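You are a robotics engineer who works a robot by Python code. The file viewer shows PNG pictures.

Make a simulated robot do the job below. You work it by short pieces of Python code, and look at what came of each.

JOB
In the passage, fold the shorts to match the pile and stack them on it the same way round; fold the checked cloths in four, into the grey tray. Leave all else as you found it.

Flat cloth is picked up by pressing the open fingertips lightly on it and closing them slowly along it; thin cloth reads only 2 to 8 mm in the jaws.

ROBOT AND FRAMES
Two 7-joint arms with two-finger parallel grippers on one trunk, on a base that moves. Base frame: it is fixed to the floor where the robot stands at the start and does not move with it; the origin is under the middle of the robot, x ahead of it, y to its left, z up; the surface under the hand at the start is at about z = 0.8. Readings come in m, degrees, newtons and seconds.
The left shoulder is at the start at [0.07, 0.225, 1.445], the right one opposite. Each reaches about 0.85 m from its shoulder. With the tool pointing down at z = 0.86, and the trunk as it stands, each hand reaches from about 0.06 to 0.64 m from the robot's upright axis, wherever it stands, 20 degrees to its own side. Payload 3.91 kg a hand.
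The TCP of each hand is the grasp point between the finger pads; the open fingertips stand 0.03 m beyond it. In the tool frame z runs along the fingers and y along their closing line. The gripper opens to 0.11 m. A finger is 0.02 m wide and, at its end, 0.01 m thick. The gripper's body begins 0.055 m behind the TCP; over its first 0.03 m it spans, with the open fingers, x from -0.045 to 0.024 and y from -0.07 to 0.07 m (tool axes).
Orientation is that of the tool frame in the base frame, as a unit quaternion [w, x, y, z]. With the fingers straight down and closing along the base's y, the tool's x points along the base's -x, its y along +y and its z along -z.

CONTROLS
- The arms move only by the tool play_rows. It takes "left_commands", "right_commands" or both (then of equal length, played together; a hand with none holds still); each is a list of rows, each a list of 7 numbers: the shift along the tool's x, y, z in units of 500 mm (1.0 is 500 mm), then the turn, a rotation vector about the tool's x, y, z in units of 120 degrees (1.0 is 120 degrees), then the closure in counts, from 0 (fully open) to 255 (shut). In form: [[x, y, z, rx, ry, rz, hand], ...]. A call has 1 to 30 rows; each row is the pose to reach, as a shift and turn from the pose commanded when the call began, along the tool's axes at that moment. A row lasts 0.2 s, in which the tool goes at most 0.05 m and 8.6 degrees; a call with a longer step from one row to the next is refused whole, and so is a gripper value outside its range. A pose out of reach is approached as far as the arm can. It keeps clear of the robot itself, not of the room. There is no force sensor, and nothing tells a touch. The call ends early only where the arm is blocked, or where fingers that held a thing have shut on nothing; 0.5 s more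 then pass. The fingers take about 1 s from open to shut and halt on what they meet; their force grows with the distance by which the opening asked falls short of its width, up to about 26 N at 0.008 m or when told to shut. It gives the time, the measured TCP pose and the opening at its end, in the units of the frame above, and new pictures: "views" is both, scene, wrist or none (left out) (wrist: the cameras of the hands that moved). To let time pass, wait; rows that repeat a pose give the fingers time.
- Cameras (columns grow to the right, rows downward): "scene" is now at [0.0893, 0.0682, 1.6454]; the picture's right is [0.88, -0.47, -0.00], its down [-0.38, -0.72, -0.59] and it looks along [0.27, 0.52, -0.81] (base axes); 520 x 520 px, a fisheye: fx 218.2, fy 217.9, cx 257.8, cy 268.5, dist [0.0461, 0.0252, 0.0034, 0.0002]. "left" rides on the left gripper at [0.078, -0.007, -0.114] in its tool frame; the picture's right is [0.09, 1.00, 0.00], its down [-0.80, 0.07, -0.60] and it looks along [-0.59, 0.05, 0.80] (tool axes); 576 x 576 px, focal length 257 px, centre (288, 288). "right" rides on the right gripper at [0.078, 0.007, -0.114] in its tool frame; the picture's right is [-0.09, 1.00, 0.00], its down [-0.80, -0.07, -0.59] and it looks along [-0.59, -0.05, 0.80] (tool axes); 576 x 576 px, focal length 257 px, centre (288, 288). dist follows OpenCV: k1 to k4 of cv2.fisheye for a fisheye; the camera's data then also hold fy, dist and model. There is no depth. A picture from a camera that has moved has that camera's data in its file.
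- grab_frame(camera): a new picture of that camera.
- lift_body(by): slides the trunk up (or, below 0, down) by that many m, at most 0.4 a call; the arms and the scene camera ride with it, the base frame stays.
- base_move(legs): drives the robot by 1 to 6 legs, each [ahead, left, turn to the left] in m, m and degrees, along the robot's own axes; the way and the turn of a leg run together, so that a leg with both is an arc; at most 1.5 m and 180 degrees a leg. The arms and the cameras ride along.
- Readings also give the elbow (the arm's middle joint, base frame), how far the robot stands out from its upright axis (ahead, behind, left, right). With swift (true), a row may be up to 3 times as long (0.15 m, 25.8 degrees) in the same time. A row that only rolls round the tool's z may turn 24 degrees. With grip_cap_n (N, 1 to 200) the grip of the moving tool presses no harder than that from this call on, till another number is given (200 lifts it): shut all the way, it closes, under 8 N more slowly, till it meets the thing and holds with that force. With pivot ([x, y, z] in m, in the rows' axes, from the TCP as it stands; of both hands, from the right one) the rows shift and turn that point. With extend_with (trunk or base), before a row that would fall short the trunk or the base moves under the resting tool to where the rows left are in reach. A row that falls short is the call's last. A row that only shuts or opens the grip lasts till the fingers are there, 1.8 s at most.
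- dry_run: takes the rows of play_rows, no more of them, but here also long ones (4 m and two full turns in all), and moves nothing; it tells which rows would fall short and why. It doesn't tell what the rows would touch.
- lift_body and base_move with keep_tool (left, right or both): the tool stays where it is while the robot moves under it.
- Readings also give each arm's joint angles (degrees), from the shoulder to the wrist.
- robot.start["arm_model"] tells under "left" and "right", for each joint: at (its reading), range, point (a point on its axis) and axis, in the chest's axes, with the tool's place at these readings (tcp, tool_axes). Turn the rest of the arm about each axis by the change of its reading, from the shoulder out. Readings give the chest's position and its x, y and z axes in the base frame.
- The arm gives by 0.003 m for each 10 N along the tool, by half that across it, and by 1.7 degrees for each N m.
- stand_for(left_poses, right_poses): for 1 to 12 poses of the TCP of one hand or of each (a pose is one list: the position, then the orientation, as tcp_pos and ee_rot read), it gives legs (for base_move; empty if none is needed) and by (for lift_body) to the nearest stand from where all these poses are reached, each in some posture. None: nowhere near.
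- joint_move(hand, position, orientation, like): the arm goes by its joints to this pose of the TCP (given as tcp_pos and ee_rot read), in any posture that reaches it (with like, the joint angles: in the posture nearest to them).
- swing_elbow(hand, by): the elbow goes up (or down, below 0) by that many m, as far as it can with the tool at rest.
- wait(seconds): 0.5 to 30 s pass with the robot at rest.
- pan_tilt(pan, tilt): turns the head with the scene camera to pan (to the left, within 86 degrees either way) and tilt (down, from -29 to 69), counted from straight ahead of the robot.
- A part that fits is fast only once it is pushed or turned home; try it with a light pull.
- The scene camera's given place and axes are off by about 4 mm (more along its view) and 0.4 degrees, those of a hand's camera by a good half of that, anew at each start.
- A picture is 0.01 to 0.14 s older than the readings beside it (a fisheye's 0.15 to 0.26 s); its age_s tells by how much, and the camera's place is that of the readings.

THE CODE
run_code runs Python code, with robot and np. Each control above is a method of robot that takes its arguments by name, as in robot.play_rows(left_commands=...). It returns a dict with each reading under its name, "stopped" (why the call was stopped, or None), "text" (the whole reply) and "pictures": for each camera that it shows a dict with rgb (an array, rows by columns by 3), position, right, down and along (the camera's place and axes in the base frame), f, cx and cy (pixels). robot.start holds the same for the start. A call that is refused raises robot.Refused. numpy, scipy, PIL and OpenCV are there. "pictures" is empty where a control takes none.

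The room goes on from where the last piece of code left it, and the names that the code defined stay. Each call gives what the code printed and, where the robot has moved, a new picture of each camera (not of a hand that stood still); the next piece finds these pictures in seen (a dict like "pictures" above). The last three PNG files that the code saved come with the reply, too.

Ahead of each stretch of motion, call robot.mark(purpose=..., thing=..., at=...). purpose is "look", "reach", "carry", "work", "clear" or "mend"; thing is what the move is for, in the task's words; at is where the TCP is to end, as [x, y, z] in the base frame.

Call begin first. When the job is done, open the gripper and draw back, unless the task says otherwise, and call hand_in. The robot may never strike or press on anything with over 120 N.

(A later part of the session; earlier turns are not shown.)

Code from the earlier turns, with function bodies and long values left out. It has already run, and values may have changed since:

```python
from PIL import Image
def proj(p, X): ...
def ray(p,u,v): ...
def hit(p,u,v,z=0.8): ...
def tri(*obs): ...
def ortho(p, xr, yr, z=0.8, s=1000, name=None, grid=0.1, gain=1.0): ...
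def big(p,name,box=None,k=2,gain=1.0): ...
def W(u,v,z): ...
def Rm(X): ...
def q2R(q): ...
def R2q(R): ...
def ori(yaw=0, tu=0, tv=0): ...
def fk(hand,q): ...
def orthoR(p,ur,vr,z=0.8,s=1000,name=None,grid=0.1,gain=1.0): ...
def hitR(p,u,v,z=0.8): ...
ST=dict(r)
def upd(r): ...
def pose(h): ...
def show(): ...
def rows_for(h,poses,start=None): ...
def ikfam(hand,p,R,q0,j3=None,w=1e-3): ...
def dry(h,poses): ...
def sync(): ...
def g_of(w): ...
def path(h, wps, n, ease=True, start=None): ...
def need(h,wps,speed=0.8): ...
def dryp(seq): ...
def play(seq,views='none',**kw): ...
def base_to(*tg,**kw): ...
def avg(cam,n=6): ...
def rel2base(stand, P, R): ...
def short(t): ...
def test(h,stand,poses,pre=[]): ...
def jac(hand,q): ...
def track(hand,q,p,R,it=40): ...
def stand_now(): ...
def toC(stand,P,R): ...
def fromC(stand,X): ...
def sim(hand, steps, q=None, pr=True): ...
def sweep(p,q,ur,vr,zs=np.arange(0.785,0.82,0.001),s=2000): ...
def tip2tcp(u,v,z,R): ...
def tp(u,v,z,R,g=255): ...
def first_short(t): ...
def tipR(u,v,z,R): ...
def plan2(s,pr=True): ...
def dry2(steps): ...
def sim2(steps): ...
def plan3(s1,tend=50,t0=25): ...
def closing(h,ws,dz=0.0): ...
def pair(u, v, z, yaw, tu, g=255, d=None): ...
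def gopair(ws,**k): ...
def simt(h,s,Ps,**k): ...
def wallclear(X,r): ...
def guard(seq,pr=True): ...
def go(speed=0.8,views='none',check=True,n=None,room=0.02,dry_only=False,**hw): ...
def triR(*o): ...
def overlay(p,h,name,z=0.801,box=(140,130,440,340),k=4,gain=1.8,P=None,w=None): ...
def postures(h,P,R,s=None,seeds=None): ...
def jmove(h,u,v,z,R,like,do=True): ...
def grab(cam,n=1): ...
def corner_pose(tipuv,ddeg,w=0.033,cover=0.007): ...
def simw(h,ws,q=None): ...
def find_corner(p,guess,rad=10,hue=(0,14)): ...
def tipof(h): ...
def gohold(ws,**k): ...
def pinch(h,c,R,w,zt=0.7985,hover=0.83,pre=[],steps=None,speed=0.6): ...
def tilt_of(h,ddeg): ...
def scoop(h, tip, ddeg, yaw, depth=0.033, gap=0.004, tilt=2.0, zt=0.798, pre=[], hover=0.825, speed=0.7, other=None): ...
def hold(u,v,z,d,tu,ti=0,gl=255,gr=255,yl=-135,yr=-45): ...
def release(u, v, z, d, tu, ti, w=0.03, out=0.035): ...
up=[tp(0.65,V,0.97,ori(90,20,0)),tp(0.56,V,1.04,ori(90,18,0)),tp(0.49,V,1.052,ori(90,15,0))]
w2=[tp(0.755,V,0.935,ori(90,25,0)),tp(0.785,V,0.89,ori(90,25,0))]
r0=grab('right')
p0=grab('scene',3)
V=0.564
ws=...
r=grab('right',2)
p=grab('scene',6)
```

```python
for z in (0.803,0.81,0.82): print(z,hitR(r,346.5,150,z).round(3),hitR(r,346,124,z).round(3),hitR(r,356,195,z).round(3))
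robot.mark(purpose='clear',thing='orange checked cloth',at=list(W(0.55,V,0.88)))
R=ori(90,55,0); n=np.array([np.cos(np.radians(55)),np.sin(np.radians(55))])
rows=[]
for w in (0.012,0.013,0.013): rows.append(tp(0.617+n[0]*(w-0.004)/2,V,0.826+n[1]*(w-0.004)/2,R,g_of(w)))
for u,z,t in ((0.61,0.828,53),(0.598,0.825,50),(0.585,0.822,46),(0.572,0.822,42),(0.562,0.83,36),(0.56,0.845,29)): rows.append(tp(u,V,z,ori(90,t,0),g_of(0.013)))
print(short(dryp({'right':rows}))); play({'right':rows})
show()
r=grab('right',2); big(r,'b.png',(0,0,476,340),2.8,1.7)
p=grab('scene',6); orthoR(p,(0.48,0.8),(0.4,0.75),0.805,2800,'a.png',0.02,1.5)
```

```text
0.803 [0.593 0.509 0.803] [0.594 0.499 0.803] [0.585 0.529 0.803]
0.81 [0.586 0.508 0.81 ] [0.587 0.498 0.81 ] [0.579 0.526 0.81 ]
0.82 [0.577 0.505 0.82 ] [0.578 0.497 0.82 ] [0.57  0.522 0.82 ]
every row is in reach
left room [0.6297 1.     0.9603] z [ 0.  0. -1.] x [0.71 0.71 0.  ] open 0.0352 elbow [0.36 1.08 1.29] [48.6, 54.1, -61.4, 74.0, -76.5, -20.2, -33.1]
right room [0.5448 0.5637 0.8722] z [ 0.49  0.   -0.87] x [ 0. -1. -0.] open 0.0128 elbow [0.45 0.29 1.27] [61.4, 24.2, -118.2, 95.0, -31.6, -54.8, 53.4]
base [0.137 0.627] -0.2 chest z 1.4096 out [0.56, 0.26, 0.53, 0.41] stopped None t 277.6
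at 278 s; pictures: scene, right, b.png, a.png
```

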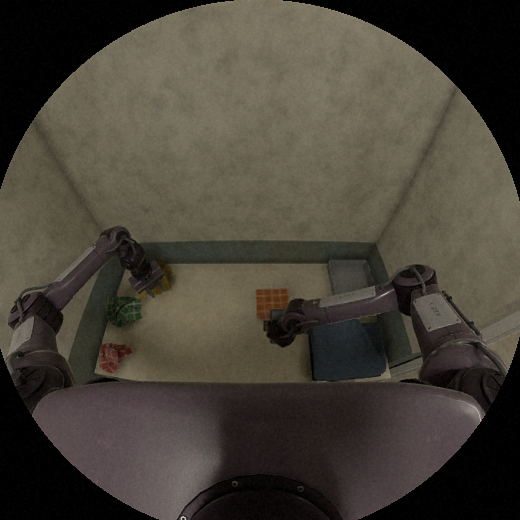

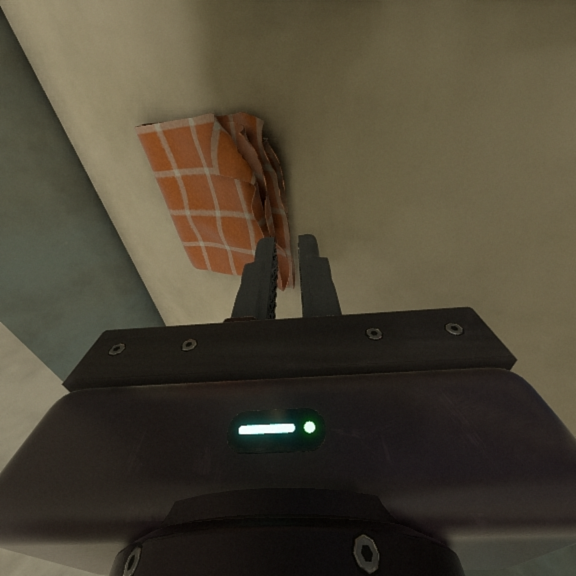

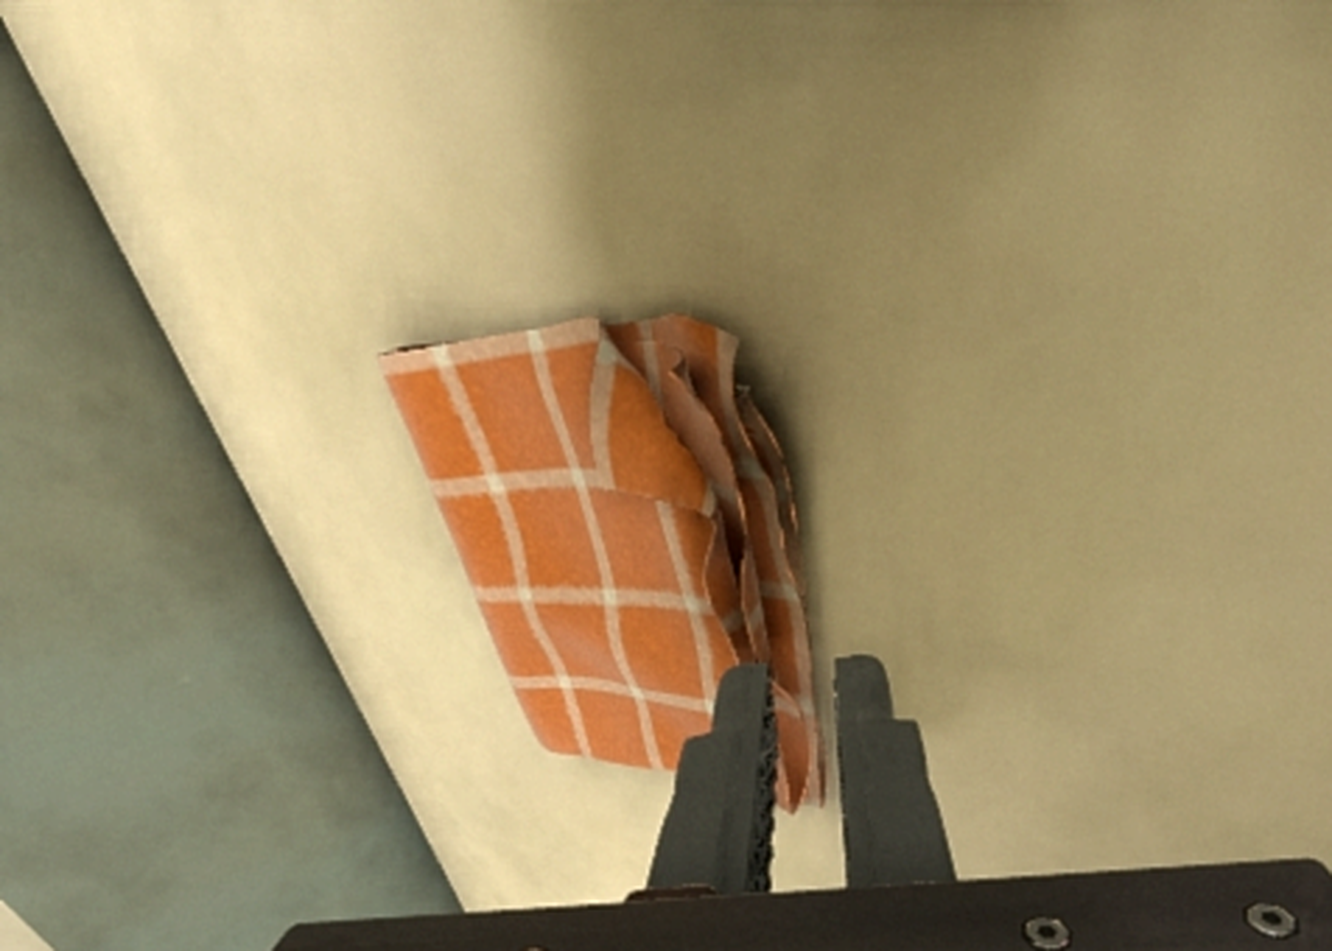

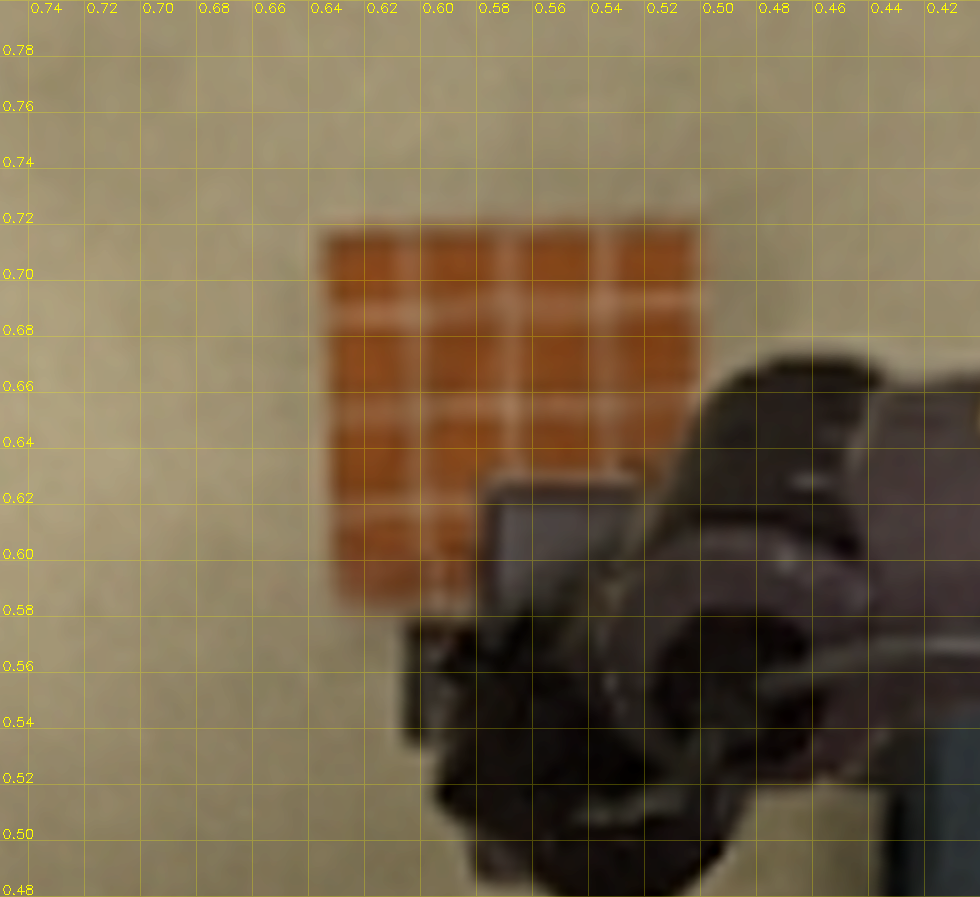

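```python
r=grab('right',5); big(r,'b.png',(170,90,320,300),5.5,2.0)
print(Rm(r['position']))
for nm,(x,y) in dict(tip=(600,487),f1=(600,320),f2=(715,515),D=(675,350),C=(735,340),A=(742,388),far=(380,355)).items():
    print(nm,[hitR(r,x/2.8,y/2.8,z)[:2].round(3).tolist() for z in (0.805,0.815,0.825,0.835)])
l=grab('left',2); big(l,'c.png',None,1.5,1.4)
```

```text
[0.48385555 0.48625169 0.9687    ]
tip [[0.649, 0.533], [0.638, 0.53], [0.628, 0.527], [0.618, 0.524]]
f1 [[0.635, 0.493], [0.625, 0.492], [0.616, 0.492], [0.607, 0.492]]
f2 [[0.608, 0.539], [0.601, 0.536], [0.593, 0.532], [0.586, 0.529]]
D [[0.613, 0.5], [0.605, 0.499], [0.597, 0.498], [0.589, 0.498]]
C [[0.595, 0.499], [0.588, 0.498], [0.581, 0.497], [0.574, 0.497]]
A [[0.594, 0.509], [0.588, 0.507], [0.581, 0.506], [0.574, 0.504]]
far [[0.728, 0.497], [0.713, 0.496], [0.698, 0.496], [0.683, 0.495]]
at 278 s; pictures: b.png, c.png
```

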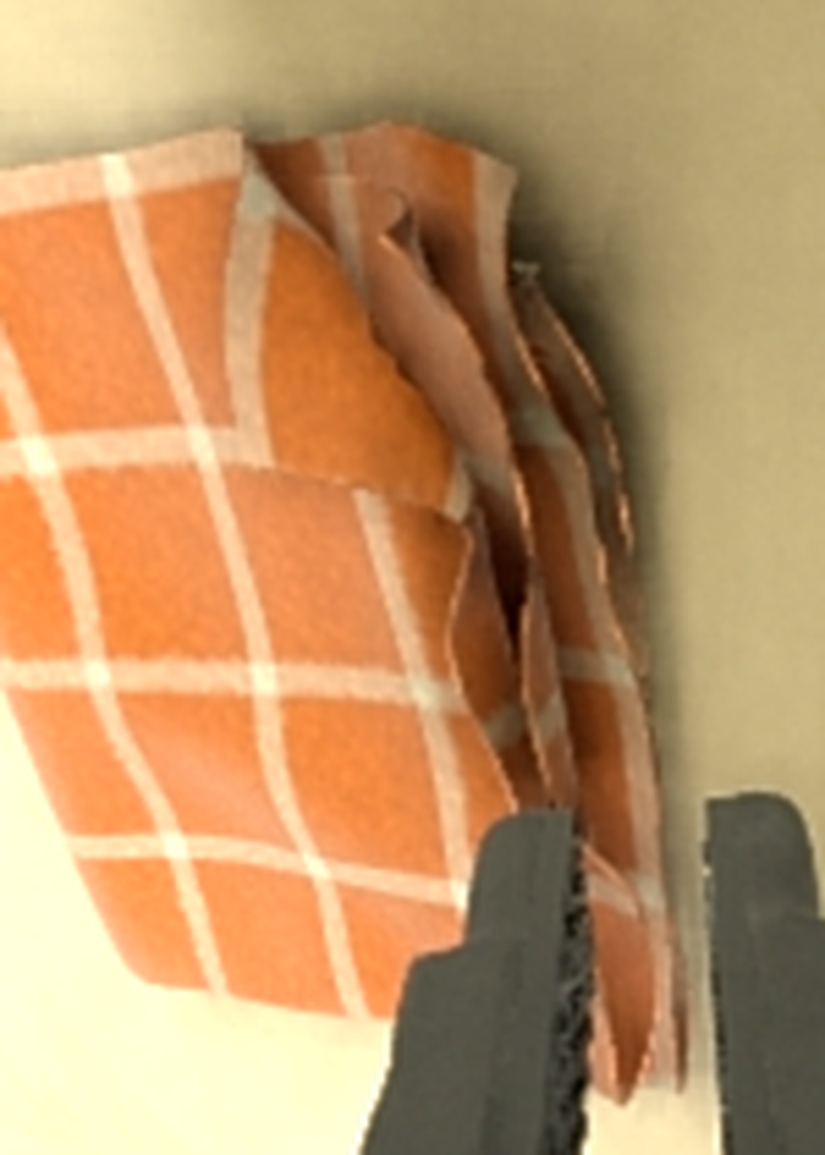

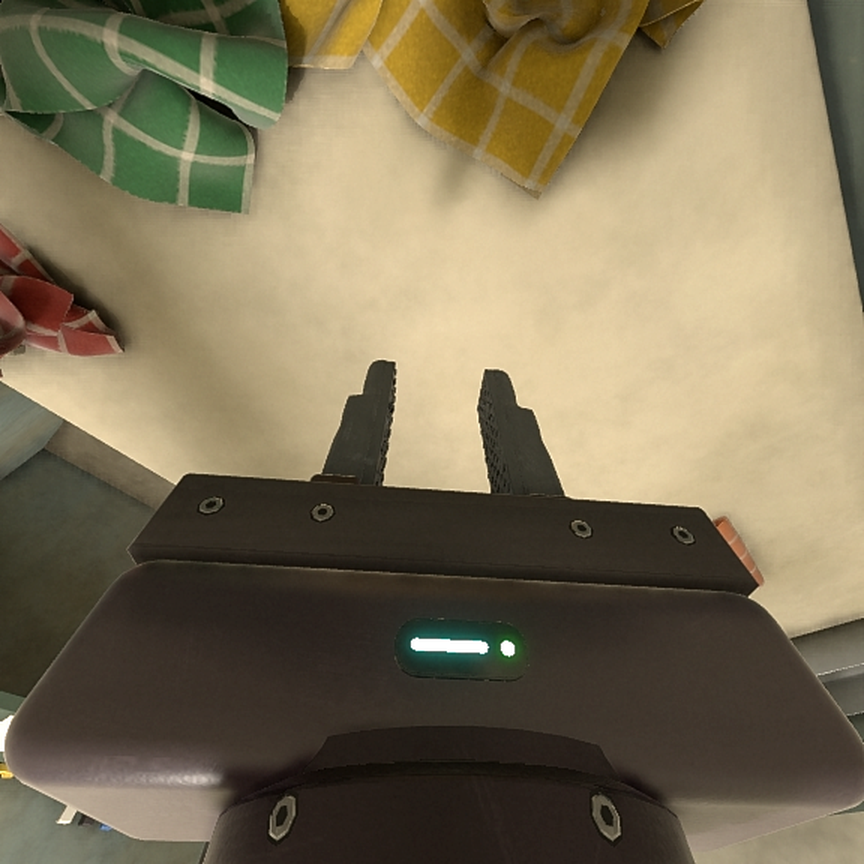

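```python
def stroke(h,inner,ddeg,yaw,z,w0=0.012,w1=0.085,lift=0.003,pre=[],hover=0.835,speed=0.6):
    # the inner finger (its pad at 'inner') holds the cloth; the outer one is opened away from it, 'lift' higher
    d=np.array([np.cos(np.radians(ddeg)),np.sin(np.radians(ddeg))])
    def P(w,dz=0):
        t=np.degrees(np.arctan(lift/(w+0.01))); c=np.array(inner)-d*w/2
        return tp(c[0],c[1],z+lift/2+dz,ori(yaw,-t*d[0],-t*d[1]),g_of(w))
    go(**{h:pre+[P(w0,hover-z),P(w0)]},speed=speed); print('touch',tipof(h).round(4)); a=grab(h)
    rows=[P(w) for w in np.linspace(w0,w1,int((w1-w0)/0.008)+1)[1:]]; rows+=[P(w1,0.001)]
    play({h:rows}); b=grab(h); print('end',tipof(h).round(4),ST[h+'_opening'])
    im=[np.clip(x['rgb'][110:330,130:450].astype(float)*1.7,0,255).astype(np.uint8) for x in(a,b)]
    Image.fromarray(np.hstack(im)).resize((1600,550),Image.LANCZOS).save('a.png')
robot.mark(purpose='mend',thing='orange checked cloth',at=list(W(0.625,0.524,0.835)))
stroke('right',(0.667,0.543),25,115,0.8035,w1=0.095,pre=[tp(0.60,0.555,0.855,ori(100,12,0),g_of(0.012))])
show()
```

```text
touch [0.6641 0.5412 0.8048]
end [0.6241 0.5219 0.8068] 0.095
left room [0.6294 1.     0.9604] z [ 0.  0. -1.] x [0.7  0.71 0.  ] open 0.0352 elbow [0.36 1.08 1.29] [48.5, 54.2, -61.3, 74.3, -76.5, -20.3, -33.0]
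right room [0.6249 0.5223 0.8368] z [-0.03 -0.01 -1.  ] x [ 0.42 -0.91 -0.  ] open 0.095 elbow [0.48 0.36 1.29] [67.7, 10.1, -120.1, 55.9, -51.5, -0.4, 26.1]
base [0.137 0.627] -0.2 chest z 1.4095 out [0.56, 0.26, 0.53, 0.34] stopped None t 283.0
at 283 s; pictures: scene, right, a.png
```

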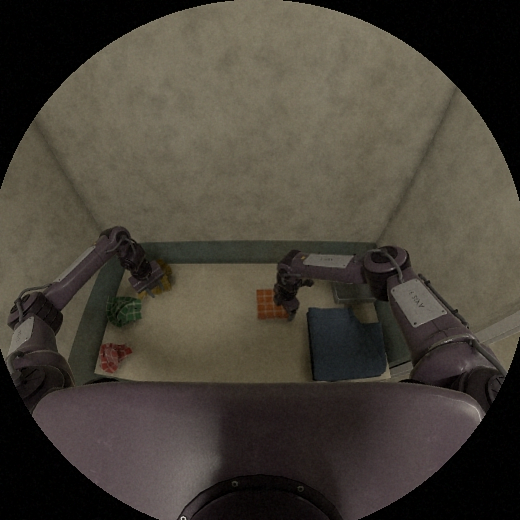

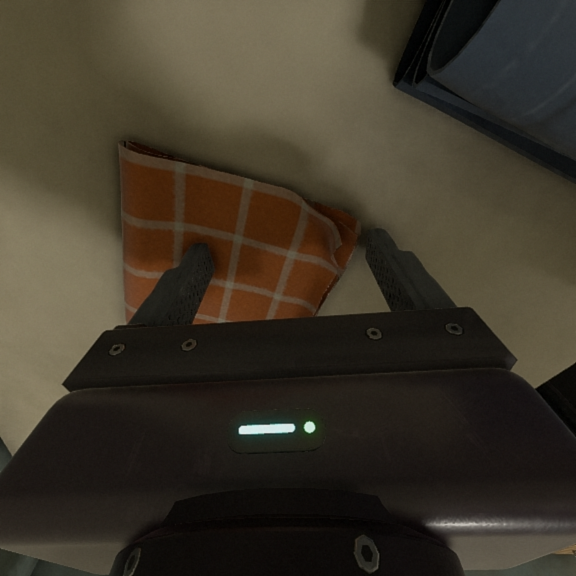

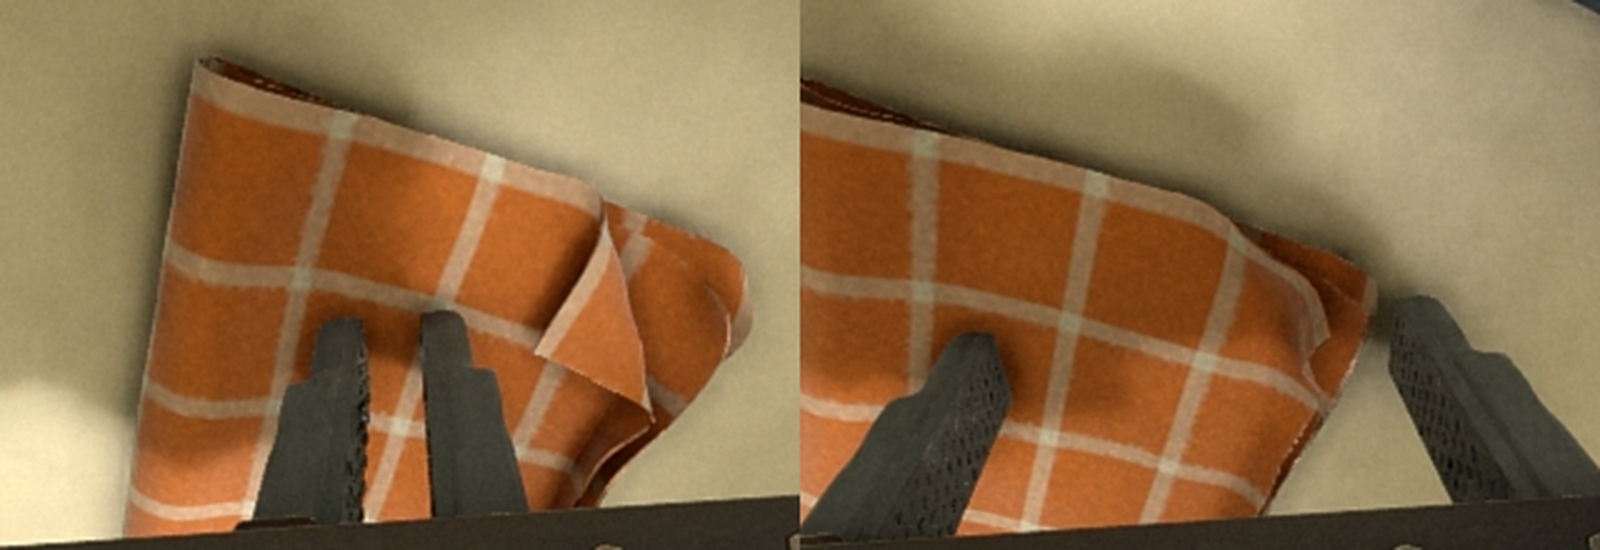

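```python
print(stand_now())
for h in ('right',):
    q=np.array([30,10,-60,2,0,0,0.]); a,B,pts,J=jac(h,q); print([np.round(x,3) for x in pts],a); 
    for j4 in (2,10,20,30,40,50): 
        q[3]=j4; a,B,pts,J=jac(h,q); print(j4,np.linalg.norm(pts[5]-pts[1]).round(3),np.linalg.norm(pts[4]-pts[1]).round(3))
```

```text
(np.float64(0.1374585657231926), np.float64(0.6269694990263264), -0.20000000000000018, 1.4095)
[array([ 0.066, -0.157,  0.   ]), array([ 0.066, -0.227, -0.   ]), array([ 0.11 , -0.243, -0.077]), array([ 0.224, -0.262, -0.253]), array([ 0.361, -0.32 , -0.497]), array([ 0.399, -0.33 , -0.561]), array([ 0.427, -0.338, -0.608])] [ 0.49638614 -0.3574608  -0.72192603]
2 0.661 0.586
10 0.661 0.586
20 0.657 0.583
30 0.648 0.575
40 0.634 0.563
50 0.616 0.547
at 283 s; pictures: none, as the robot has not moved
```

```python
s0=stand_now(); s1=s0[:3]+(1.31,)
Ps=[(0.60,0.567,0.84,ori(90,5,0)),(0.60,0.567,0.802,ori(90,5,0)),(0.66,0.55,0.95,ori(80,10,0)),(0.735,0.33,0.98,ori(20,5,-20)),(0.745,0.17,0.94,ori(0,0,-28)),(0.745,0.17,0.90,ori(0,0,-25)),(0.745,0.22,0.865,ori(0,0,-12)),(0.745,0.24,0.812,ori(0,0,0))]
q=simt('right',s0,Ps[:1]); q=simt('right',s1,Ps,q=q)
print(test('right',s1,[(tipR(*p),p[3]) for p in Ps]))
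ql=simt('left',s1,[(0.63,1.0,0.93,ori(-135))])
print('g-fold by left')
Pl=[(0.65,0.54,0.80,ori(-180,0,3)),(0.65,0.64,0.90,ori(-180,0,-20)),(0.65,0.76,0.826,ori(-180,0,-55)),(0.65,0.81,0.83,ori(-180,0,-40))]
simt('left',s1,Pl,q=ql); print(test('left',s1,[(tipR(*p),p[3]) for p in Pl]))
```

```text
right [0.597 0.567 0.87 ] q [  67   14 -111   71  -55  -17   57] err 0.000 elbow [0.48 0.34 1.29] wrist [0.59 0.55 1.14]
  right [0.597 0.567 0.87 ] q [  76   20 -105   87  -68  -16   65] err 0.000 elbow [0.49 0.31 1.24] wrist [0.59 0.56 1.14]
  right [0.597 0.567 0.832] q [  73   18 -107   81  -63  -17   62] err 0.000 elbow [0.48 0.32 1.22] wrist [0.59 0.56 1.1 ]
  right [0.655 0.55  0.98 ] q [ 86  24 -97  89 -77 -12  74] err 0.000 elbow [0.49 0.3  1.29] wrist [0.62 0.54 1.24]
  right [0.732 0.34  1.008] q [  97   27 -113   67  -83   -5  110] err 0.000 elbow [0.48 0.28 1.33] wrist [0.71 0.43 1.26]
  right [0.745 0.184 0.966] q [  89   28 -120   43  -77   -5  107] err 0.000 elbow [0.48 0.27 1.3 ] wrist [0.75 0.3  1.21]
  right [0.745 0.183 0.927] q [  85   27 -120   37  -72   -2  105] err 0.000 elbow [0.48 0.28 1.27] wrist [0.75 0.29 1.17]
  right [0.745 0.226 0.894] q [  81   27 -115   35  -69    6  103] err 0.000 elbow [0.48 0.28 1.26] wrist [0.74 0.29 1.15]
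  right [0.745 0.24  0.842] q [  72   17 -122   13  -61   30   98] err 0.000 elbow [0.48 0.33 1.21] wrist [0.74 0.28 1.1 ]
every row is in reach
  left [0.63 1.   0.96] q [ 77  61 -88  84 -80  -5 -22] err 0.000 elbow [0.37 1.1  1.28] wrist [0.63 1.01 1.23]
g-fold by left
  left [0.65  0.538 0.83 ] q [ 60 -22 -65  15 -68 -42 -68] err 0.000 elbow [0.45 0.72 1.18] wrist [0.67 0.57 1.08]
  left [0.65  0.65  0.928] q [ 53  20 -55  74 -83 -24 -52] err 0.000 elbow [0.44 0.94 1.15] wrist [0.67 0.76 1.17]
  left [0.65  0.785 0.843] q [ 40  33 -47  48 -73  20 -96] err 0.000 elbow [0.39 1.   1.12] wrist [0.65 0.98 1.02]
  left [0.65  0.829 0.853] q [ 40  39 -47  60 -74   6 -88] err 0.000 elbow [0.38 1.03 1.14] wrist [0.65 0.99 1.06]
left hand would fall short: row 1, 2 (row 1: the arm would meet the other arm; short by 0.091 m and 9.0 degrees; another posture of the arm reaches the last pose)
at 283 s; pictures: scene
```

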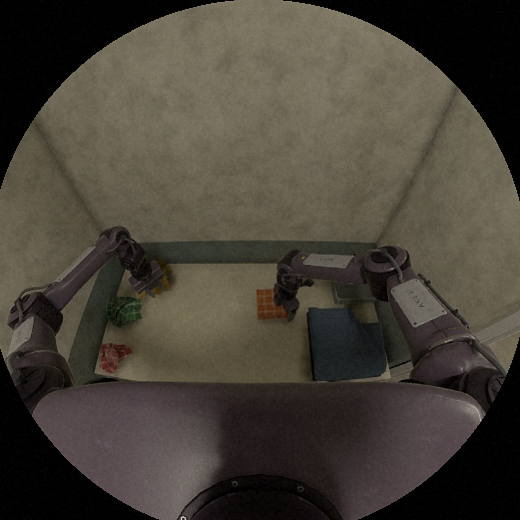

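```python
big(r0,'a.png',(380,0,576,330),3,1.7)
for z in (0.15,0.25,0.35): print(z,hitR(r0,526.5,97.5,z).round(3),hitR(r0,500,172.5,z).round(3),hitR(r0,480,223,z).round(3))
for st in [(0.187,0.627,0,1.33),(0.187,0.627,0,1.35),(0.17,0.627,0,1.31)]:
    print(st); q=simt('right',st,Ps[:1]+Ps[3:],pr=True); ql=simt('left',st,[(0.63,1.0,0.93,ori(-135))]+Pl)
```

```text
0.15 [0.035 0.555 0.15 ] [0.03  0.754 0.15 ] [0.032 0.929 0.15 ]
0.25 [0.074 0.548 0.25 ] [0.07  0.728 0.25 ] [0.072 0.887 0.25 ]
0.35 [0.114 0.542 0.35 ] [0.11  0.703 0.35 ] [0.112 0.844 0.35 ]
(0.187, 0.627, 0, 1.33)
  right [0.597 0.567 0.87 ] q [  74   22 -108   95  -66  -21   71] err 0.000 elbow [0.53 0.3  1.25] wrist [0.6  0.56 1.13]
  right [0.732 0.34  1.008] q [  96   35 -113   82  -83  -10  118] err 0.000 elbow [0.51 0.24 1.35] wrist [0.72 0.42 1.26]
  right [0.745 0.184 0.966] q [  91   39 -119   63  -77  -12  116] err 0.000 elbow [0.5  0.22 1.32] wrist [0.75 0.29 1.21]
  right [0.745 0.183 0.927] q [  86   38 -119   58  -71  -10  114] err 0.000 elbow [0.5  0.23 1.3 ] wrist [0.75 0.28 1.17]
  right [0.745 0.226 0.894] q [  82   39 -114   57  -66   -1  112] err 0.000 elbow [0.5  0.22 1.29] wrist [0.75 0.28 1.16]
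  right [0.745 0.24  0.842] q [  74   37 -112   47  -58   11  106] err 0.000 elbow [0.5  0.23 1.25] wrist [0.74 0.25 1.11]
  left [0.63 1.   0.96] q [ 63  68 -76  95 -80 -10 -20] err 0.000 elbow [0.38 1.12 1.28] wrist [0.64 1.01 1.23]
  left [0.65  0.538 0.83 ] q [ 62 -15 -95  37 -72 -20 -39] err 0.000 elbow [0.51 0.75 1.2 ] wrist [0.67 0.54 1.09]
  left [0.65  0.65  0.928] q [ 62  30 -80  89 -68 -12 -39] err 0.000 elbow [0.5  0.98 1.21] wrist [0.66 0.75 1.18]
  left [0.65  0.785 0.843] q [ 44  47 -77  69 -44  34 -75] err 0.000 elbow [0.41 1.05 1.18] wrist [0.64 0.97 1.02]
  left [0.65  0.829 0.853] q [ 49  53 -79  77 -50  20 -72] err 0.000 elbow [0.41 1.08 1.2 ] wrist [0.64 0.98 1.07]
(0.187, 0.627, 0, 1.35)
  right [0.597 0.567 0.87 ] q [  72   21 -109   92  -63  -22   69] err 0.000 elbow [0.53 0.31 1.25] wrist [0.6  0.56 1.13]
  right [0.732 0.34  1.008] q [  91   35 -109   80  -83  -13  116] err 0.000 elbow [0.51 0.24 1.35] wrist [0.72 0.42 1.26]
  right [0.745 0.184 0.966] q [  86   39 -115   60  -76  -15  114] err 0.000 elbow [0.5  0.23 1.32] wrist [0.75 0.29 1.21]
  right [0.745 0.183 0.927] q [  81   38 -115   55  -71  -13  112] err 0.000 elbow [0.5  0.23 1.31] wrist [0.75 0.28 1.18]
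  right [0.745 0.226 0.894] q [  77   38 -110   54  -65   -4  109] err 0.000 elbow [0.5  0.23 1.29] wrist [0.75 0.28 1.16]
  right [0.745 0.24  0.842] q [  70   34 -108   41  -58   10  102] err 0.000 elbow [0.5  0.25 1.26] wrist [0.74 0.25 1.11]
  left [0.63 1.   0.96] q [ 52  66 -64  92 -81 -15 -23] err 0.000 elbow [0.37 1.12 1.27] wrist [0.64 1.02 1.23]
  left [0.65  0.538 0.83 ] q [ 57 -17 -88  31 -69 -27 -48] err 0.000 elbow [0.49 0.74 1.2 ] wrist [0.67 0.55 1.09]
  left [0.65  0.65  0.928] q [ 55  28 -73  86 -70 -17 -44] err 0.000 elbow [0.48 0.97 1.2 ] wrist [0.67 0.75 1.17]
  left [0.65  0.785 0.843] q [ 40  42 -70  62 -50  32 -82] err 0.000 elbow [0.41 1.04 1.17] wrist [0.64 0.97 1.02]
  left [0.65  0.829 0.853] q [ 43  49 -71  72 -54  18 -78] err 0.000 elbow [0.41 1.06 1.2 ] wrist [0.65 0.98 1.07]
(0.17, 0.627, 0, 1.31)
  right [0.597 0.567 0.87 ] q [  76   22 -107   94  -68  -19   71] err 0.000 elbow [0.52 0.31 1.24] wrist [0.6  0.56 1.13]
  right [0.732 0.34  1.008] q [  99   32 -115   78  -83   -6  116] err 0.000 elbow [0.5  0.25 1.34] wrist [0.72 0.43 1.26]
  right [0.745 0.184 0.966] q [  93   36 -121   59  -77   -8  114] err 0.000 elbow [0.49 0.24 1.31] wrist [0.75 0.3  1.21]
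  right [0.745 0.183 0.927] q [  88   36 -121   55  -72   -6  113] err 0.000 elbow [0.49 0.24 1.29] wrist [0.75 0.29 1.17]
  right [0.745 0.226 0.894] q [  85   36 -116   54  -67    2  111] err 0.000 elbow [0.49 0.24 1.28] wrist [0.74 0.28 1.16]
  right [0.745 0.24  0.842] q [  77   34 -114   44  -60   14  105] err 0.000 elbow [0.49 0.25 1.24] wrist [0.74 0.26 1.11]
  left [0.63 1.   0.96] q [ 75  66 -86  93 -81  -6 -19] err 0.000 elbow [0.37 1.12 1.28] wrist [0.63 1.01 1.23]
  left [0.65  0.538 0.83 ] q [  67  -17 -102   36  -72  -10  -36] err 0.000 elbow [0.5  0.74 1.2 ] wrist [0.66 0.53 1.1 ]
  left [0.65  0.65  0.928] q [ 70  29 -87  88 -66  -6 -36] err 0.000 elbow [0.5  0.98 1.22] wrist [0.66 0.74 1.18]
  left [0.65  0.785 0.843] q [ 51  47 -85  70 -40  37 -69] err 0.000 elbow [0.41 1.06 1.18] wrist [0.63 0.97 1.02]
  left [0.65  0.829 0.853] q [ 57  53 -88  78 -48  24 -67] err 0.000 elbow [0.41 1.08 1.21] wrist [0.64 0.97 1.07]
at 283 s; pictures: a.png
```

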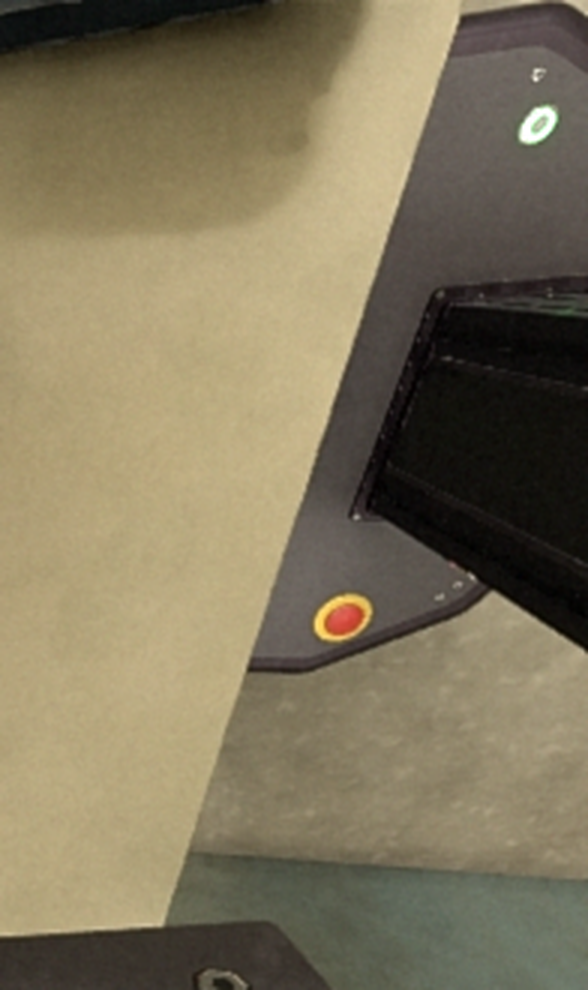

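```python
Pg=[(0.665,0.755,0.86,ori(0,0,-3)),(0.665,0.755,0.80,ori(0,0,-3)),(0.665,0.65,0.90,ori(0,0,20)),(0.665,0.54,0.826,ori(0,0,55)),(0.665,0.485,0.83,ori(0,0,40))]
for st in [(0.20,0.70,0,1.34),(0.20,0.72,0,1.32)]:
    print(st); q=simt('right',st,Ps[:1]+Ps[3:]); print(test('right',st,[(tipR(*p),p[3]) for p in Ps]))
    simt('right',st,Ps[:1]+Pg); print(test('right',st,[(tipR(*p),p[3]) for p in Ps[:1]+Pg]))
    ql=simt('left',st,[(0.63,1.0,0.93,ori(-135)),(0.71,1.01,0.81,ori(-135)),(0.6,0.85,1.2,ori(-135,40)),(0.57,0.765,1.07,ori(-135,15,-10)),(0.77,0.765,0.89,ori(-135,30,-10)),(0.62,0.765,0.82,ori(-135,35,-35)),(0.59,1.13,0.81,ori(-135))])
```

```text
(0.2, 0.7, 0, 1.34)
  right [0.597 0.567 0.87 ] q [  75   35 -112  102  -60  -23   64] err 0.000 elbow [0.52 0.32 1.27] wrist [0.6  0.55 1.13]
  right [0.732 0.34  1.008] q [  91   47 -106   83  -83  -17  108] err 0.000 elbow [0.49 0.27 1.34] wrist [0.72 0.41 1.26]
  right [0.745 0.184 0.966] q [  85   47 -111   58  -74  -17  104] err 0.000 elbow [0.49 0.26 1.32] wrist [0.75 0.29 1.21]
  right [0.745 0.183 0.927] q [  80   45 -111   53  -68  -14  101] err 0.000 elbow [0.49 0.27 1.3 ] wrist [0.75 0.28 1.18]
  right [0.745 0.226 0.894] q [  76   45 -107   51  -65   -3   99] err 0.000 elbow [0.49 0.27 1.28] wrist [0.75 0.28 1.16]
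  right [0.745 0.24  0.842] q [  69   39 -106   34  -59   13   92] err 0.000 elbow [0.5  0.3  1.25] wrist [0.74 0.26 1.11]
every row is in reach
  right [0.597 0.567 0.87 ] q [  75   35 -112  102  -60  -23   64] err 0.000 elbow [0.52 0.32 1.27] wrist [0.6  0.55 1.13]
  right [0.665 0.757 0.89 ] q [ 67  -5 -92  55 -79 -21 149] err 0.000 elbow [0.54 0.52 1.22] wrist [0.69 0.76 1.15]
  right [0.665 0.757 0.83 ] q [ 62  -9 -96  43 -71 -20 141] err 0.000 elbow [0.53 0.54 1.2 ] wrist [0.68 0.75 1.09]
  right [0.665 0.64  0.928] q [ 62  34 -82  90 -65  -9 138] err 0.000 elbow [0.5  0.32 1.22] wrist [0.67 0.54 1.18]
  right [0.665 0.515 0.843] q [ 46  47 -81  65 -43  38 104] err 0.000 elbow [0.43 0.27 1.19] wrist [0.65 0.34 1.03]
  right [0.665 0.466 0.853] q [ 51  53 -83  73 -49  25 106] err 0.000 elbow [0.42 0.24 1.22] wrist [0.66 0.32 1.07]
every row is in reach
  left [0.63 1.   0.96] q [ 60  62 -73 102 -83 -16  -8] err 0.000 elbow [0.41 1.18 1.27] wrist [0.64 1.02 1.23]
  left [0.71 1.01 0.84] q [ 56  43 -79  65 -67 -16 -29] err 0.000 elbow [0.47 1.11 1.22] wrist [0.72 1.03 1.11]
  left [0.581 0.85  1.223] q [ 132   44 -102  142  -83   -4   53] err 0.028 elbow [0.44 1.11 1.49] wrist [0.45 0.83 1.45]
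  left [0.562 0.77  1.099] q [ 112   38 -109  136  -66   -7   52] err 0.000 elbow [0.5  1.09 1.43] wrist [0.5  0.81 1.36]
  left [0.755 0.77  0.916] q [  87   25 -125   91  -31  -26   15] err 0.000 elbow [0.55 1.04 1.32] wrist [0.65 0.83 1.15]
  left [0.604 0.781 0.839] q [  70   39 -144  102   30  -24  -15] err 0.000 elbow [0.49 1.1  1.24] wrist [0.48 0.94 1.  ]
  left [0.59 1.13 0.84] q [  93   62 -146   89  -37    2  -17] err 0.000 elbow [0.42 1.18 1.33] wrist [0.59 1.13 1.11]
(0.2, 0.72, 0, 1.32)
  right [0.597 0.567 0.87 ] q [  77   39 -112  106  -61  -22   64] err 0.000 elbow [0.51 0.32 1.26] wrist [0.6  0.55 1.13]
  right [0.732 0.34  1.008] q [  96   49 -110   84  -83  -14  106] err 0.000 elbow [0.48 0.28 1.33] wrist [0.72 0.42 1.26]
  right [0.745 0.184 0.966] q [  89   49 -115   58  -74  -15  102] err 0.000 elbow [0.48 0.28 1.31] wrist [0.75 0.29 1.21]
  right [0.745 0.183 0.927] q [  84   47 -115   53  -68  -11  100] err 0.000 elbow [0.49 0.29 1.29] wrist [0.75 0.28 1.18]
  right [0.745 0.226 0.894] q [  80   47 -111   51  -66    0   98] err 0.000 elbow [0.49 0.29 1.28] wrist [0.75 0.28 1.16]
  right [0.745 0.24  0.842] q [  72   40 -109   35  -60   16   91] err 0.000 elbow [0.5  0.31 1.24] wrist [0.74 0.26 1.11]
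every row is in reach
  right [0.597 0.567 0.87 ] q [  77   39 -112  106  -61  -22   64] err 0.000 elbow [0.51 0.32 1.26] wrist [0.6  0.55 1.13]
  right [0.665 0.757 0.89 ] q [ 70   0 -93  62 -81 -18 153] err 0.000 elbow [0.55 0.52 1.22] wrist [0.69 0.76 1.15]
  right [0.665 0.757 0.83 ] q [ 65  -4 -97  53 -73 -18 146] err 0.000 elbow [0.54 0.53 1.19] wrist [0.68 0.76 1.09]
  right [0.665 0.64  0.928] q [ 66  38 -84  94 -66  -6 139] err 0.000 elbow [0.5  0.32 1.22] wrist [0.67 0.54 1.18]
  right [0.665 0.515 0.843] q [ 49  51 -84  69 -43  40 105] err 0.000 elbow [0.43 0.27 1.19] wrist [0.65 0.34 1.03]
  right [0.665 0.466 0.853] q [ 55  57 -86  76 -49  27 107] err 0.000 elbow [0.42 0.25 1.22] wrist [0.66 0.33 1.07]
every row is in reach
  left [0.63 1.   0.96] q [ 69  61 -81 105 -83 -12  -2] err 0.000 elbow [0.42 1.19 1.26] wrist [0.64 1.01 1.23]
  left [0.71 1.01 0.84] q [ 63  43 -87  70 -68 -13 -21] err 0.000 elbow [0.48 1.13 1.22] wrist [0.72 1.02 1.11]
  left [0.581 0.85  1.223] q [ 137   39 -101  142  -82    1   57] err 0.020 elbow [0.44 1.12 1.5 ] wrist [0.43 0.84 1.44]
  left [0.562 0.77  1.099] q [ 117   33 -108  135  -65   -3   56] err 0.000 elbow [0.51 1.09 1.43] wrist [0.5  0.82 1.35]
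  left [0.755 0.77  0.916] q [  91   22 -126   92  -34  -24   21] err 0.000 elbow [0.55 1.04 1.32] wrist [0.65 0.83 1.15]
  left [0.604 0.781 0.839] q [  73   37 -144  106   28  -28  -13] err 0.000 elbow [0.5  1.11 1.23] wrist [0.49 0.95 1.  ]
  left [0.59 1.13 0.84] q [  97   63 -146   94  -41    0  -15] err 0.000 elbow [0.42 1.2  1.32] wrist [0.59 1.13 1.11]
at 283 s; pictures: scene
```

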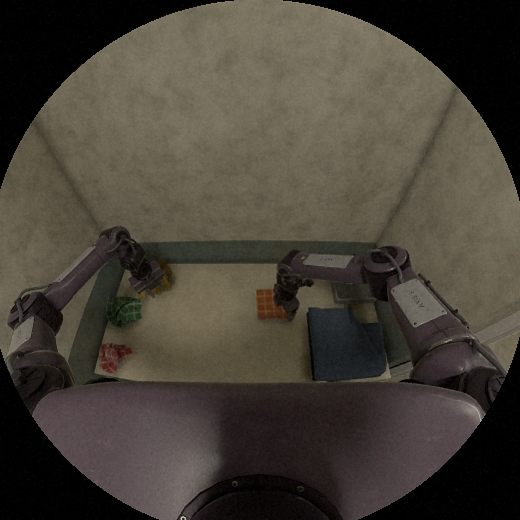

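```python
robot.mark(purpose='reach',thing='orange checked cloth',at=list(W(0.60,0.567,0.832)))
go(right=[tp(0.62,0.527,0.835,ori(112,0,0),g_of(0.09)),tp(0.598,0.567,0.84,ori(90,5,0),g_of(0.048))],speed=0.6)
r=grab('right',3); orthoR(r,(0.54,0.74),(0.46,0.68),0.807,4500,'a.png',0.02,1.8); big(r,'b.png',(100,60,420,330),4,1.8)
p=grab('scene',6); orthoR(p,(0.52,0.8),(0.42,0.72),0.807,3000,'c.png',0.02,1.5)
```

```text
at 285 s; pictures: scene, right, a.png, b.png, c.png
```

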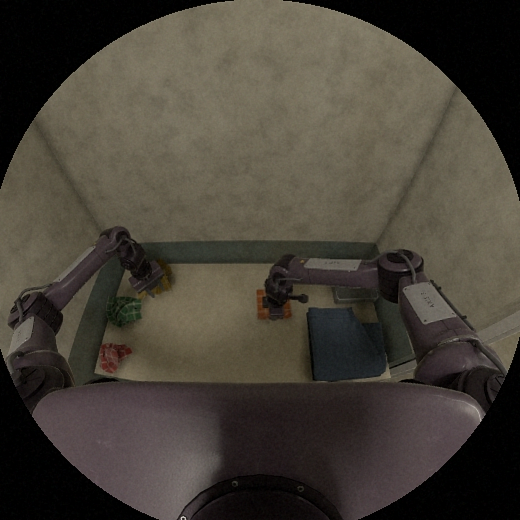

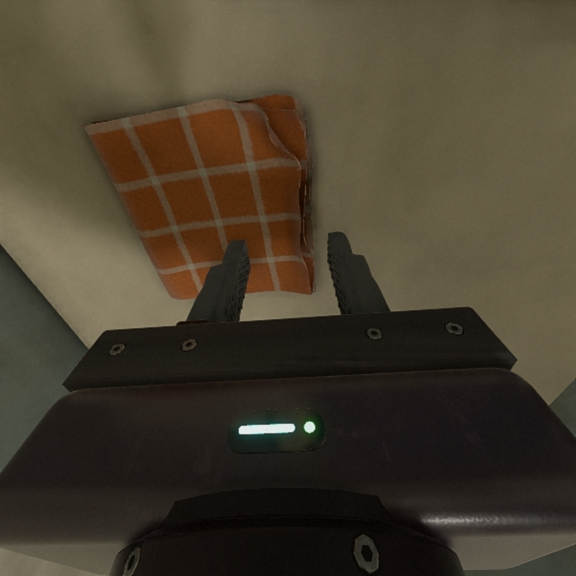

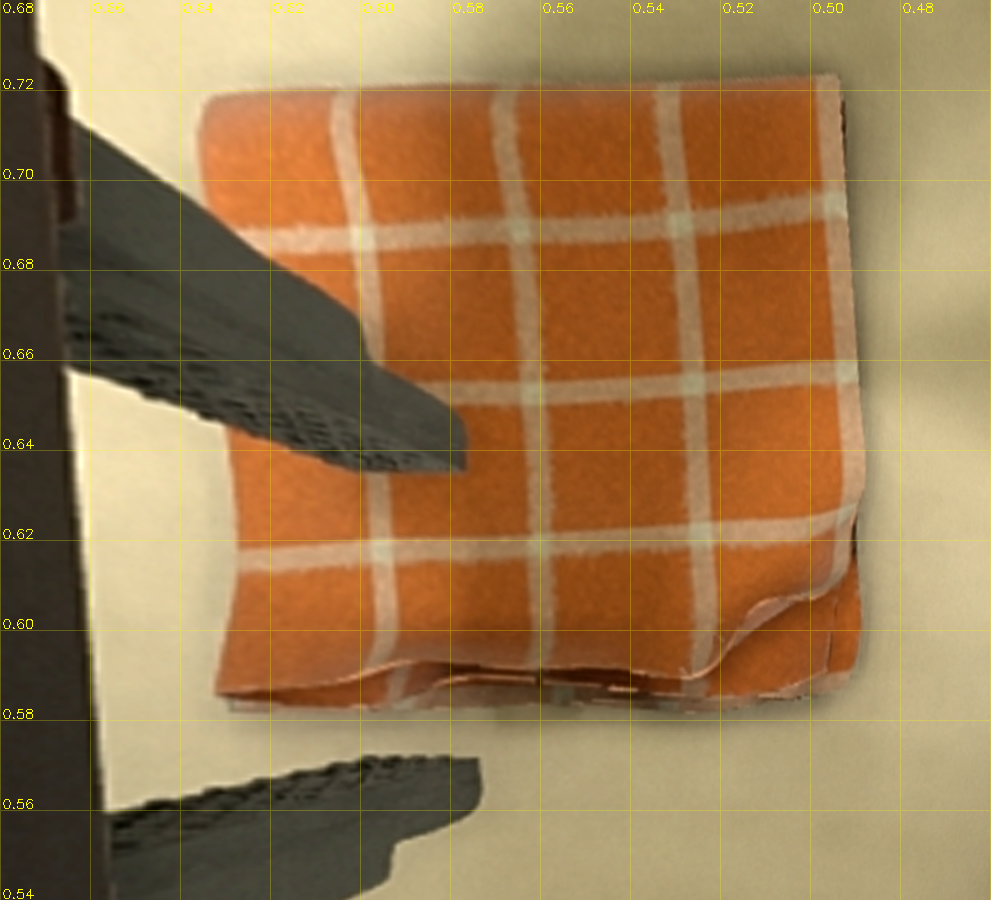

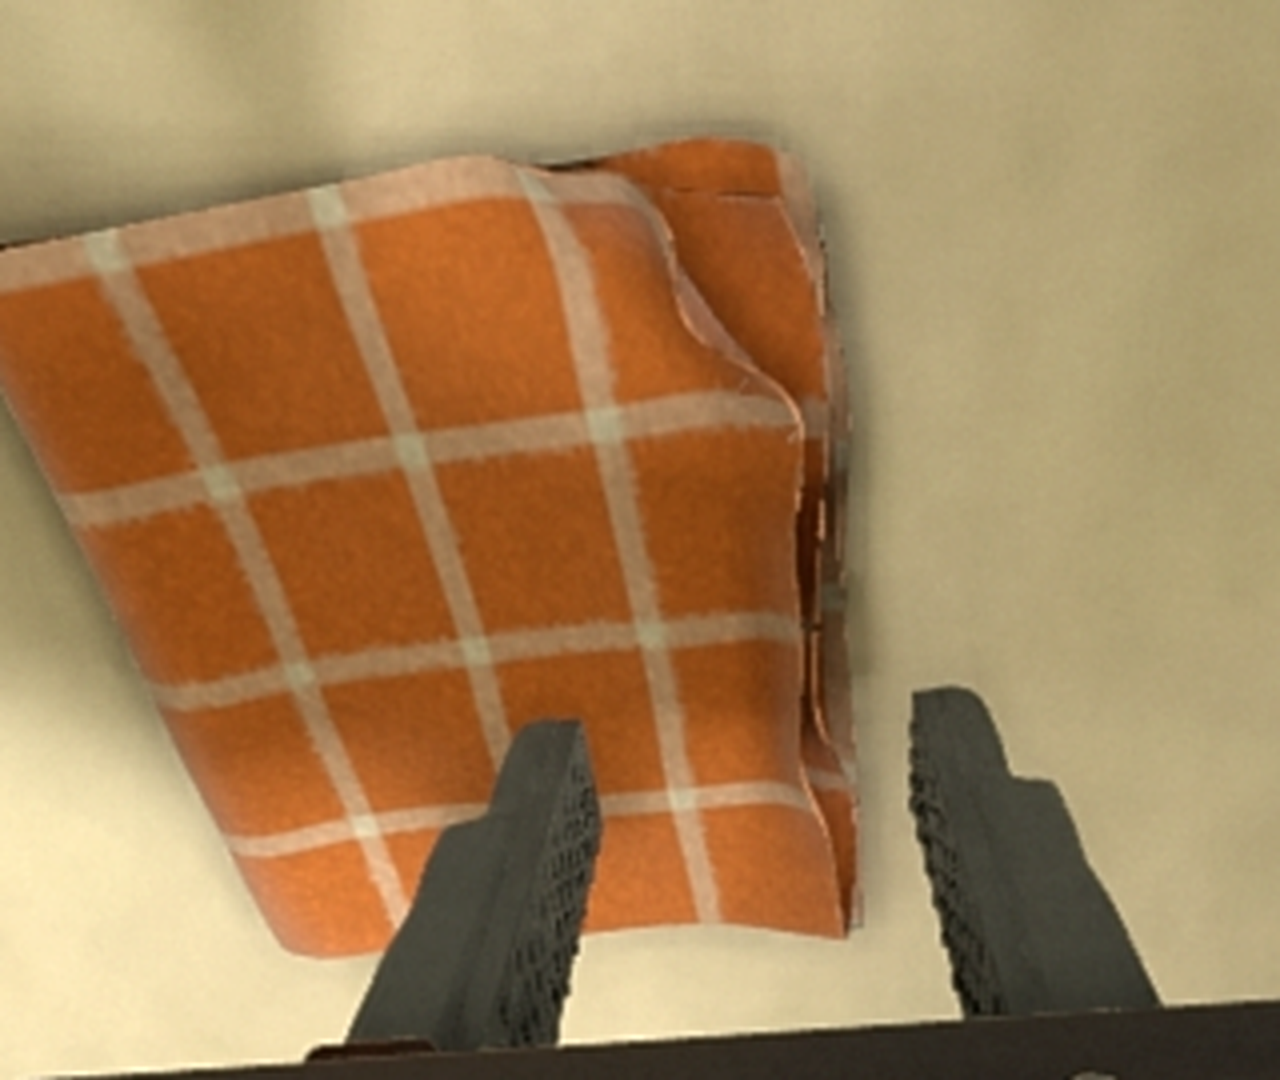

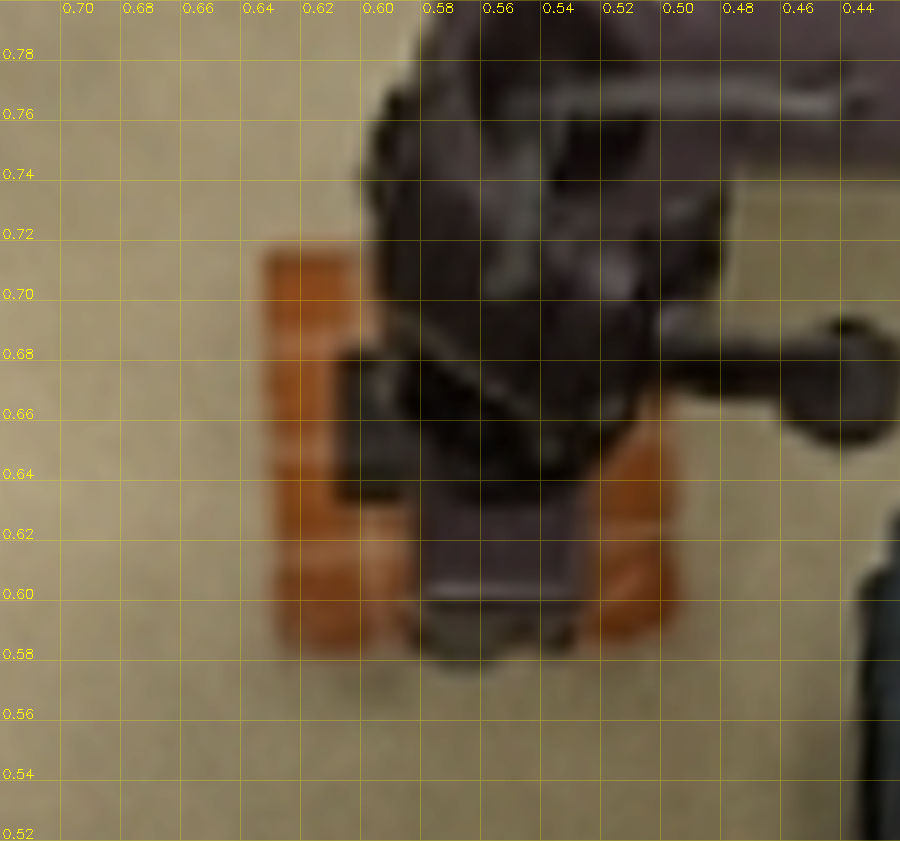

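```python
def scoop4(h,tip,ddeg,yaw,depth=0.036,gap=0.006,t0=5.5,t1=10,z0=0.7995,z1=0.801,pre=[],speed=0.5,wend=0.008):
    d=np.array([np.cos(np.radians(ddeg)),np.sin(np.radians(ddeg))]); w=depth+gap; inner=np.array(tip)+d*depth
    def P(x,dz=0,g=None):
        k=(w-x)/(w-wend); t=t0+(t1-t0)*k*k; c=inner-d*x/2
        return tp(c[0],c[1],z0+(z1-z0)*k+dz,ori(yaw,t*d[0],t*d[1]),g_of(x) if g is None else g)
    go(**{h:pre+[P(w,0.022),P(w)]},speed=speed)
    print('touch',tipof(h).round(4),'tilt',tilt_of(h,ddeg),'open',ST[h+'_opening']); a=grab(h)
    rows=[P(x) for x in np.linspace(w,0.014,int((w-0.014)/0.0035)+1)[1:]]+[P(wend,g=255)]*2
    play({h:rows}); print('opening',ST[h+'_opening'],tipof(h).round(4)); b=grab(h)
    im=[np.clip(x['rgb'][90:330,150:420].astype(float)*1.7,0,255).astype(np.uint8) for x in(a,b)]
    Image.fromarray(np.hstack(im)).resize((1620,720),Image.LANCZOS).save('a.png')
scoop4('right',(0.582,0.561),2,92)
```

```text
touch [0.5971 0.5608 0.8027] tilt 5.28 open 0.0417
opening 0.0076 [0.6142 0.5618 0.8036]
at 288 s; pictures: scene, right, a.png
```

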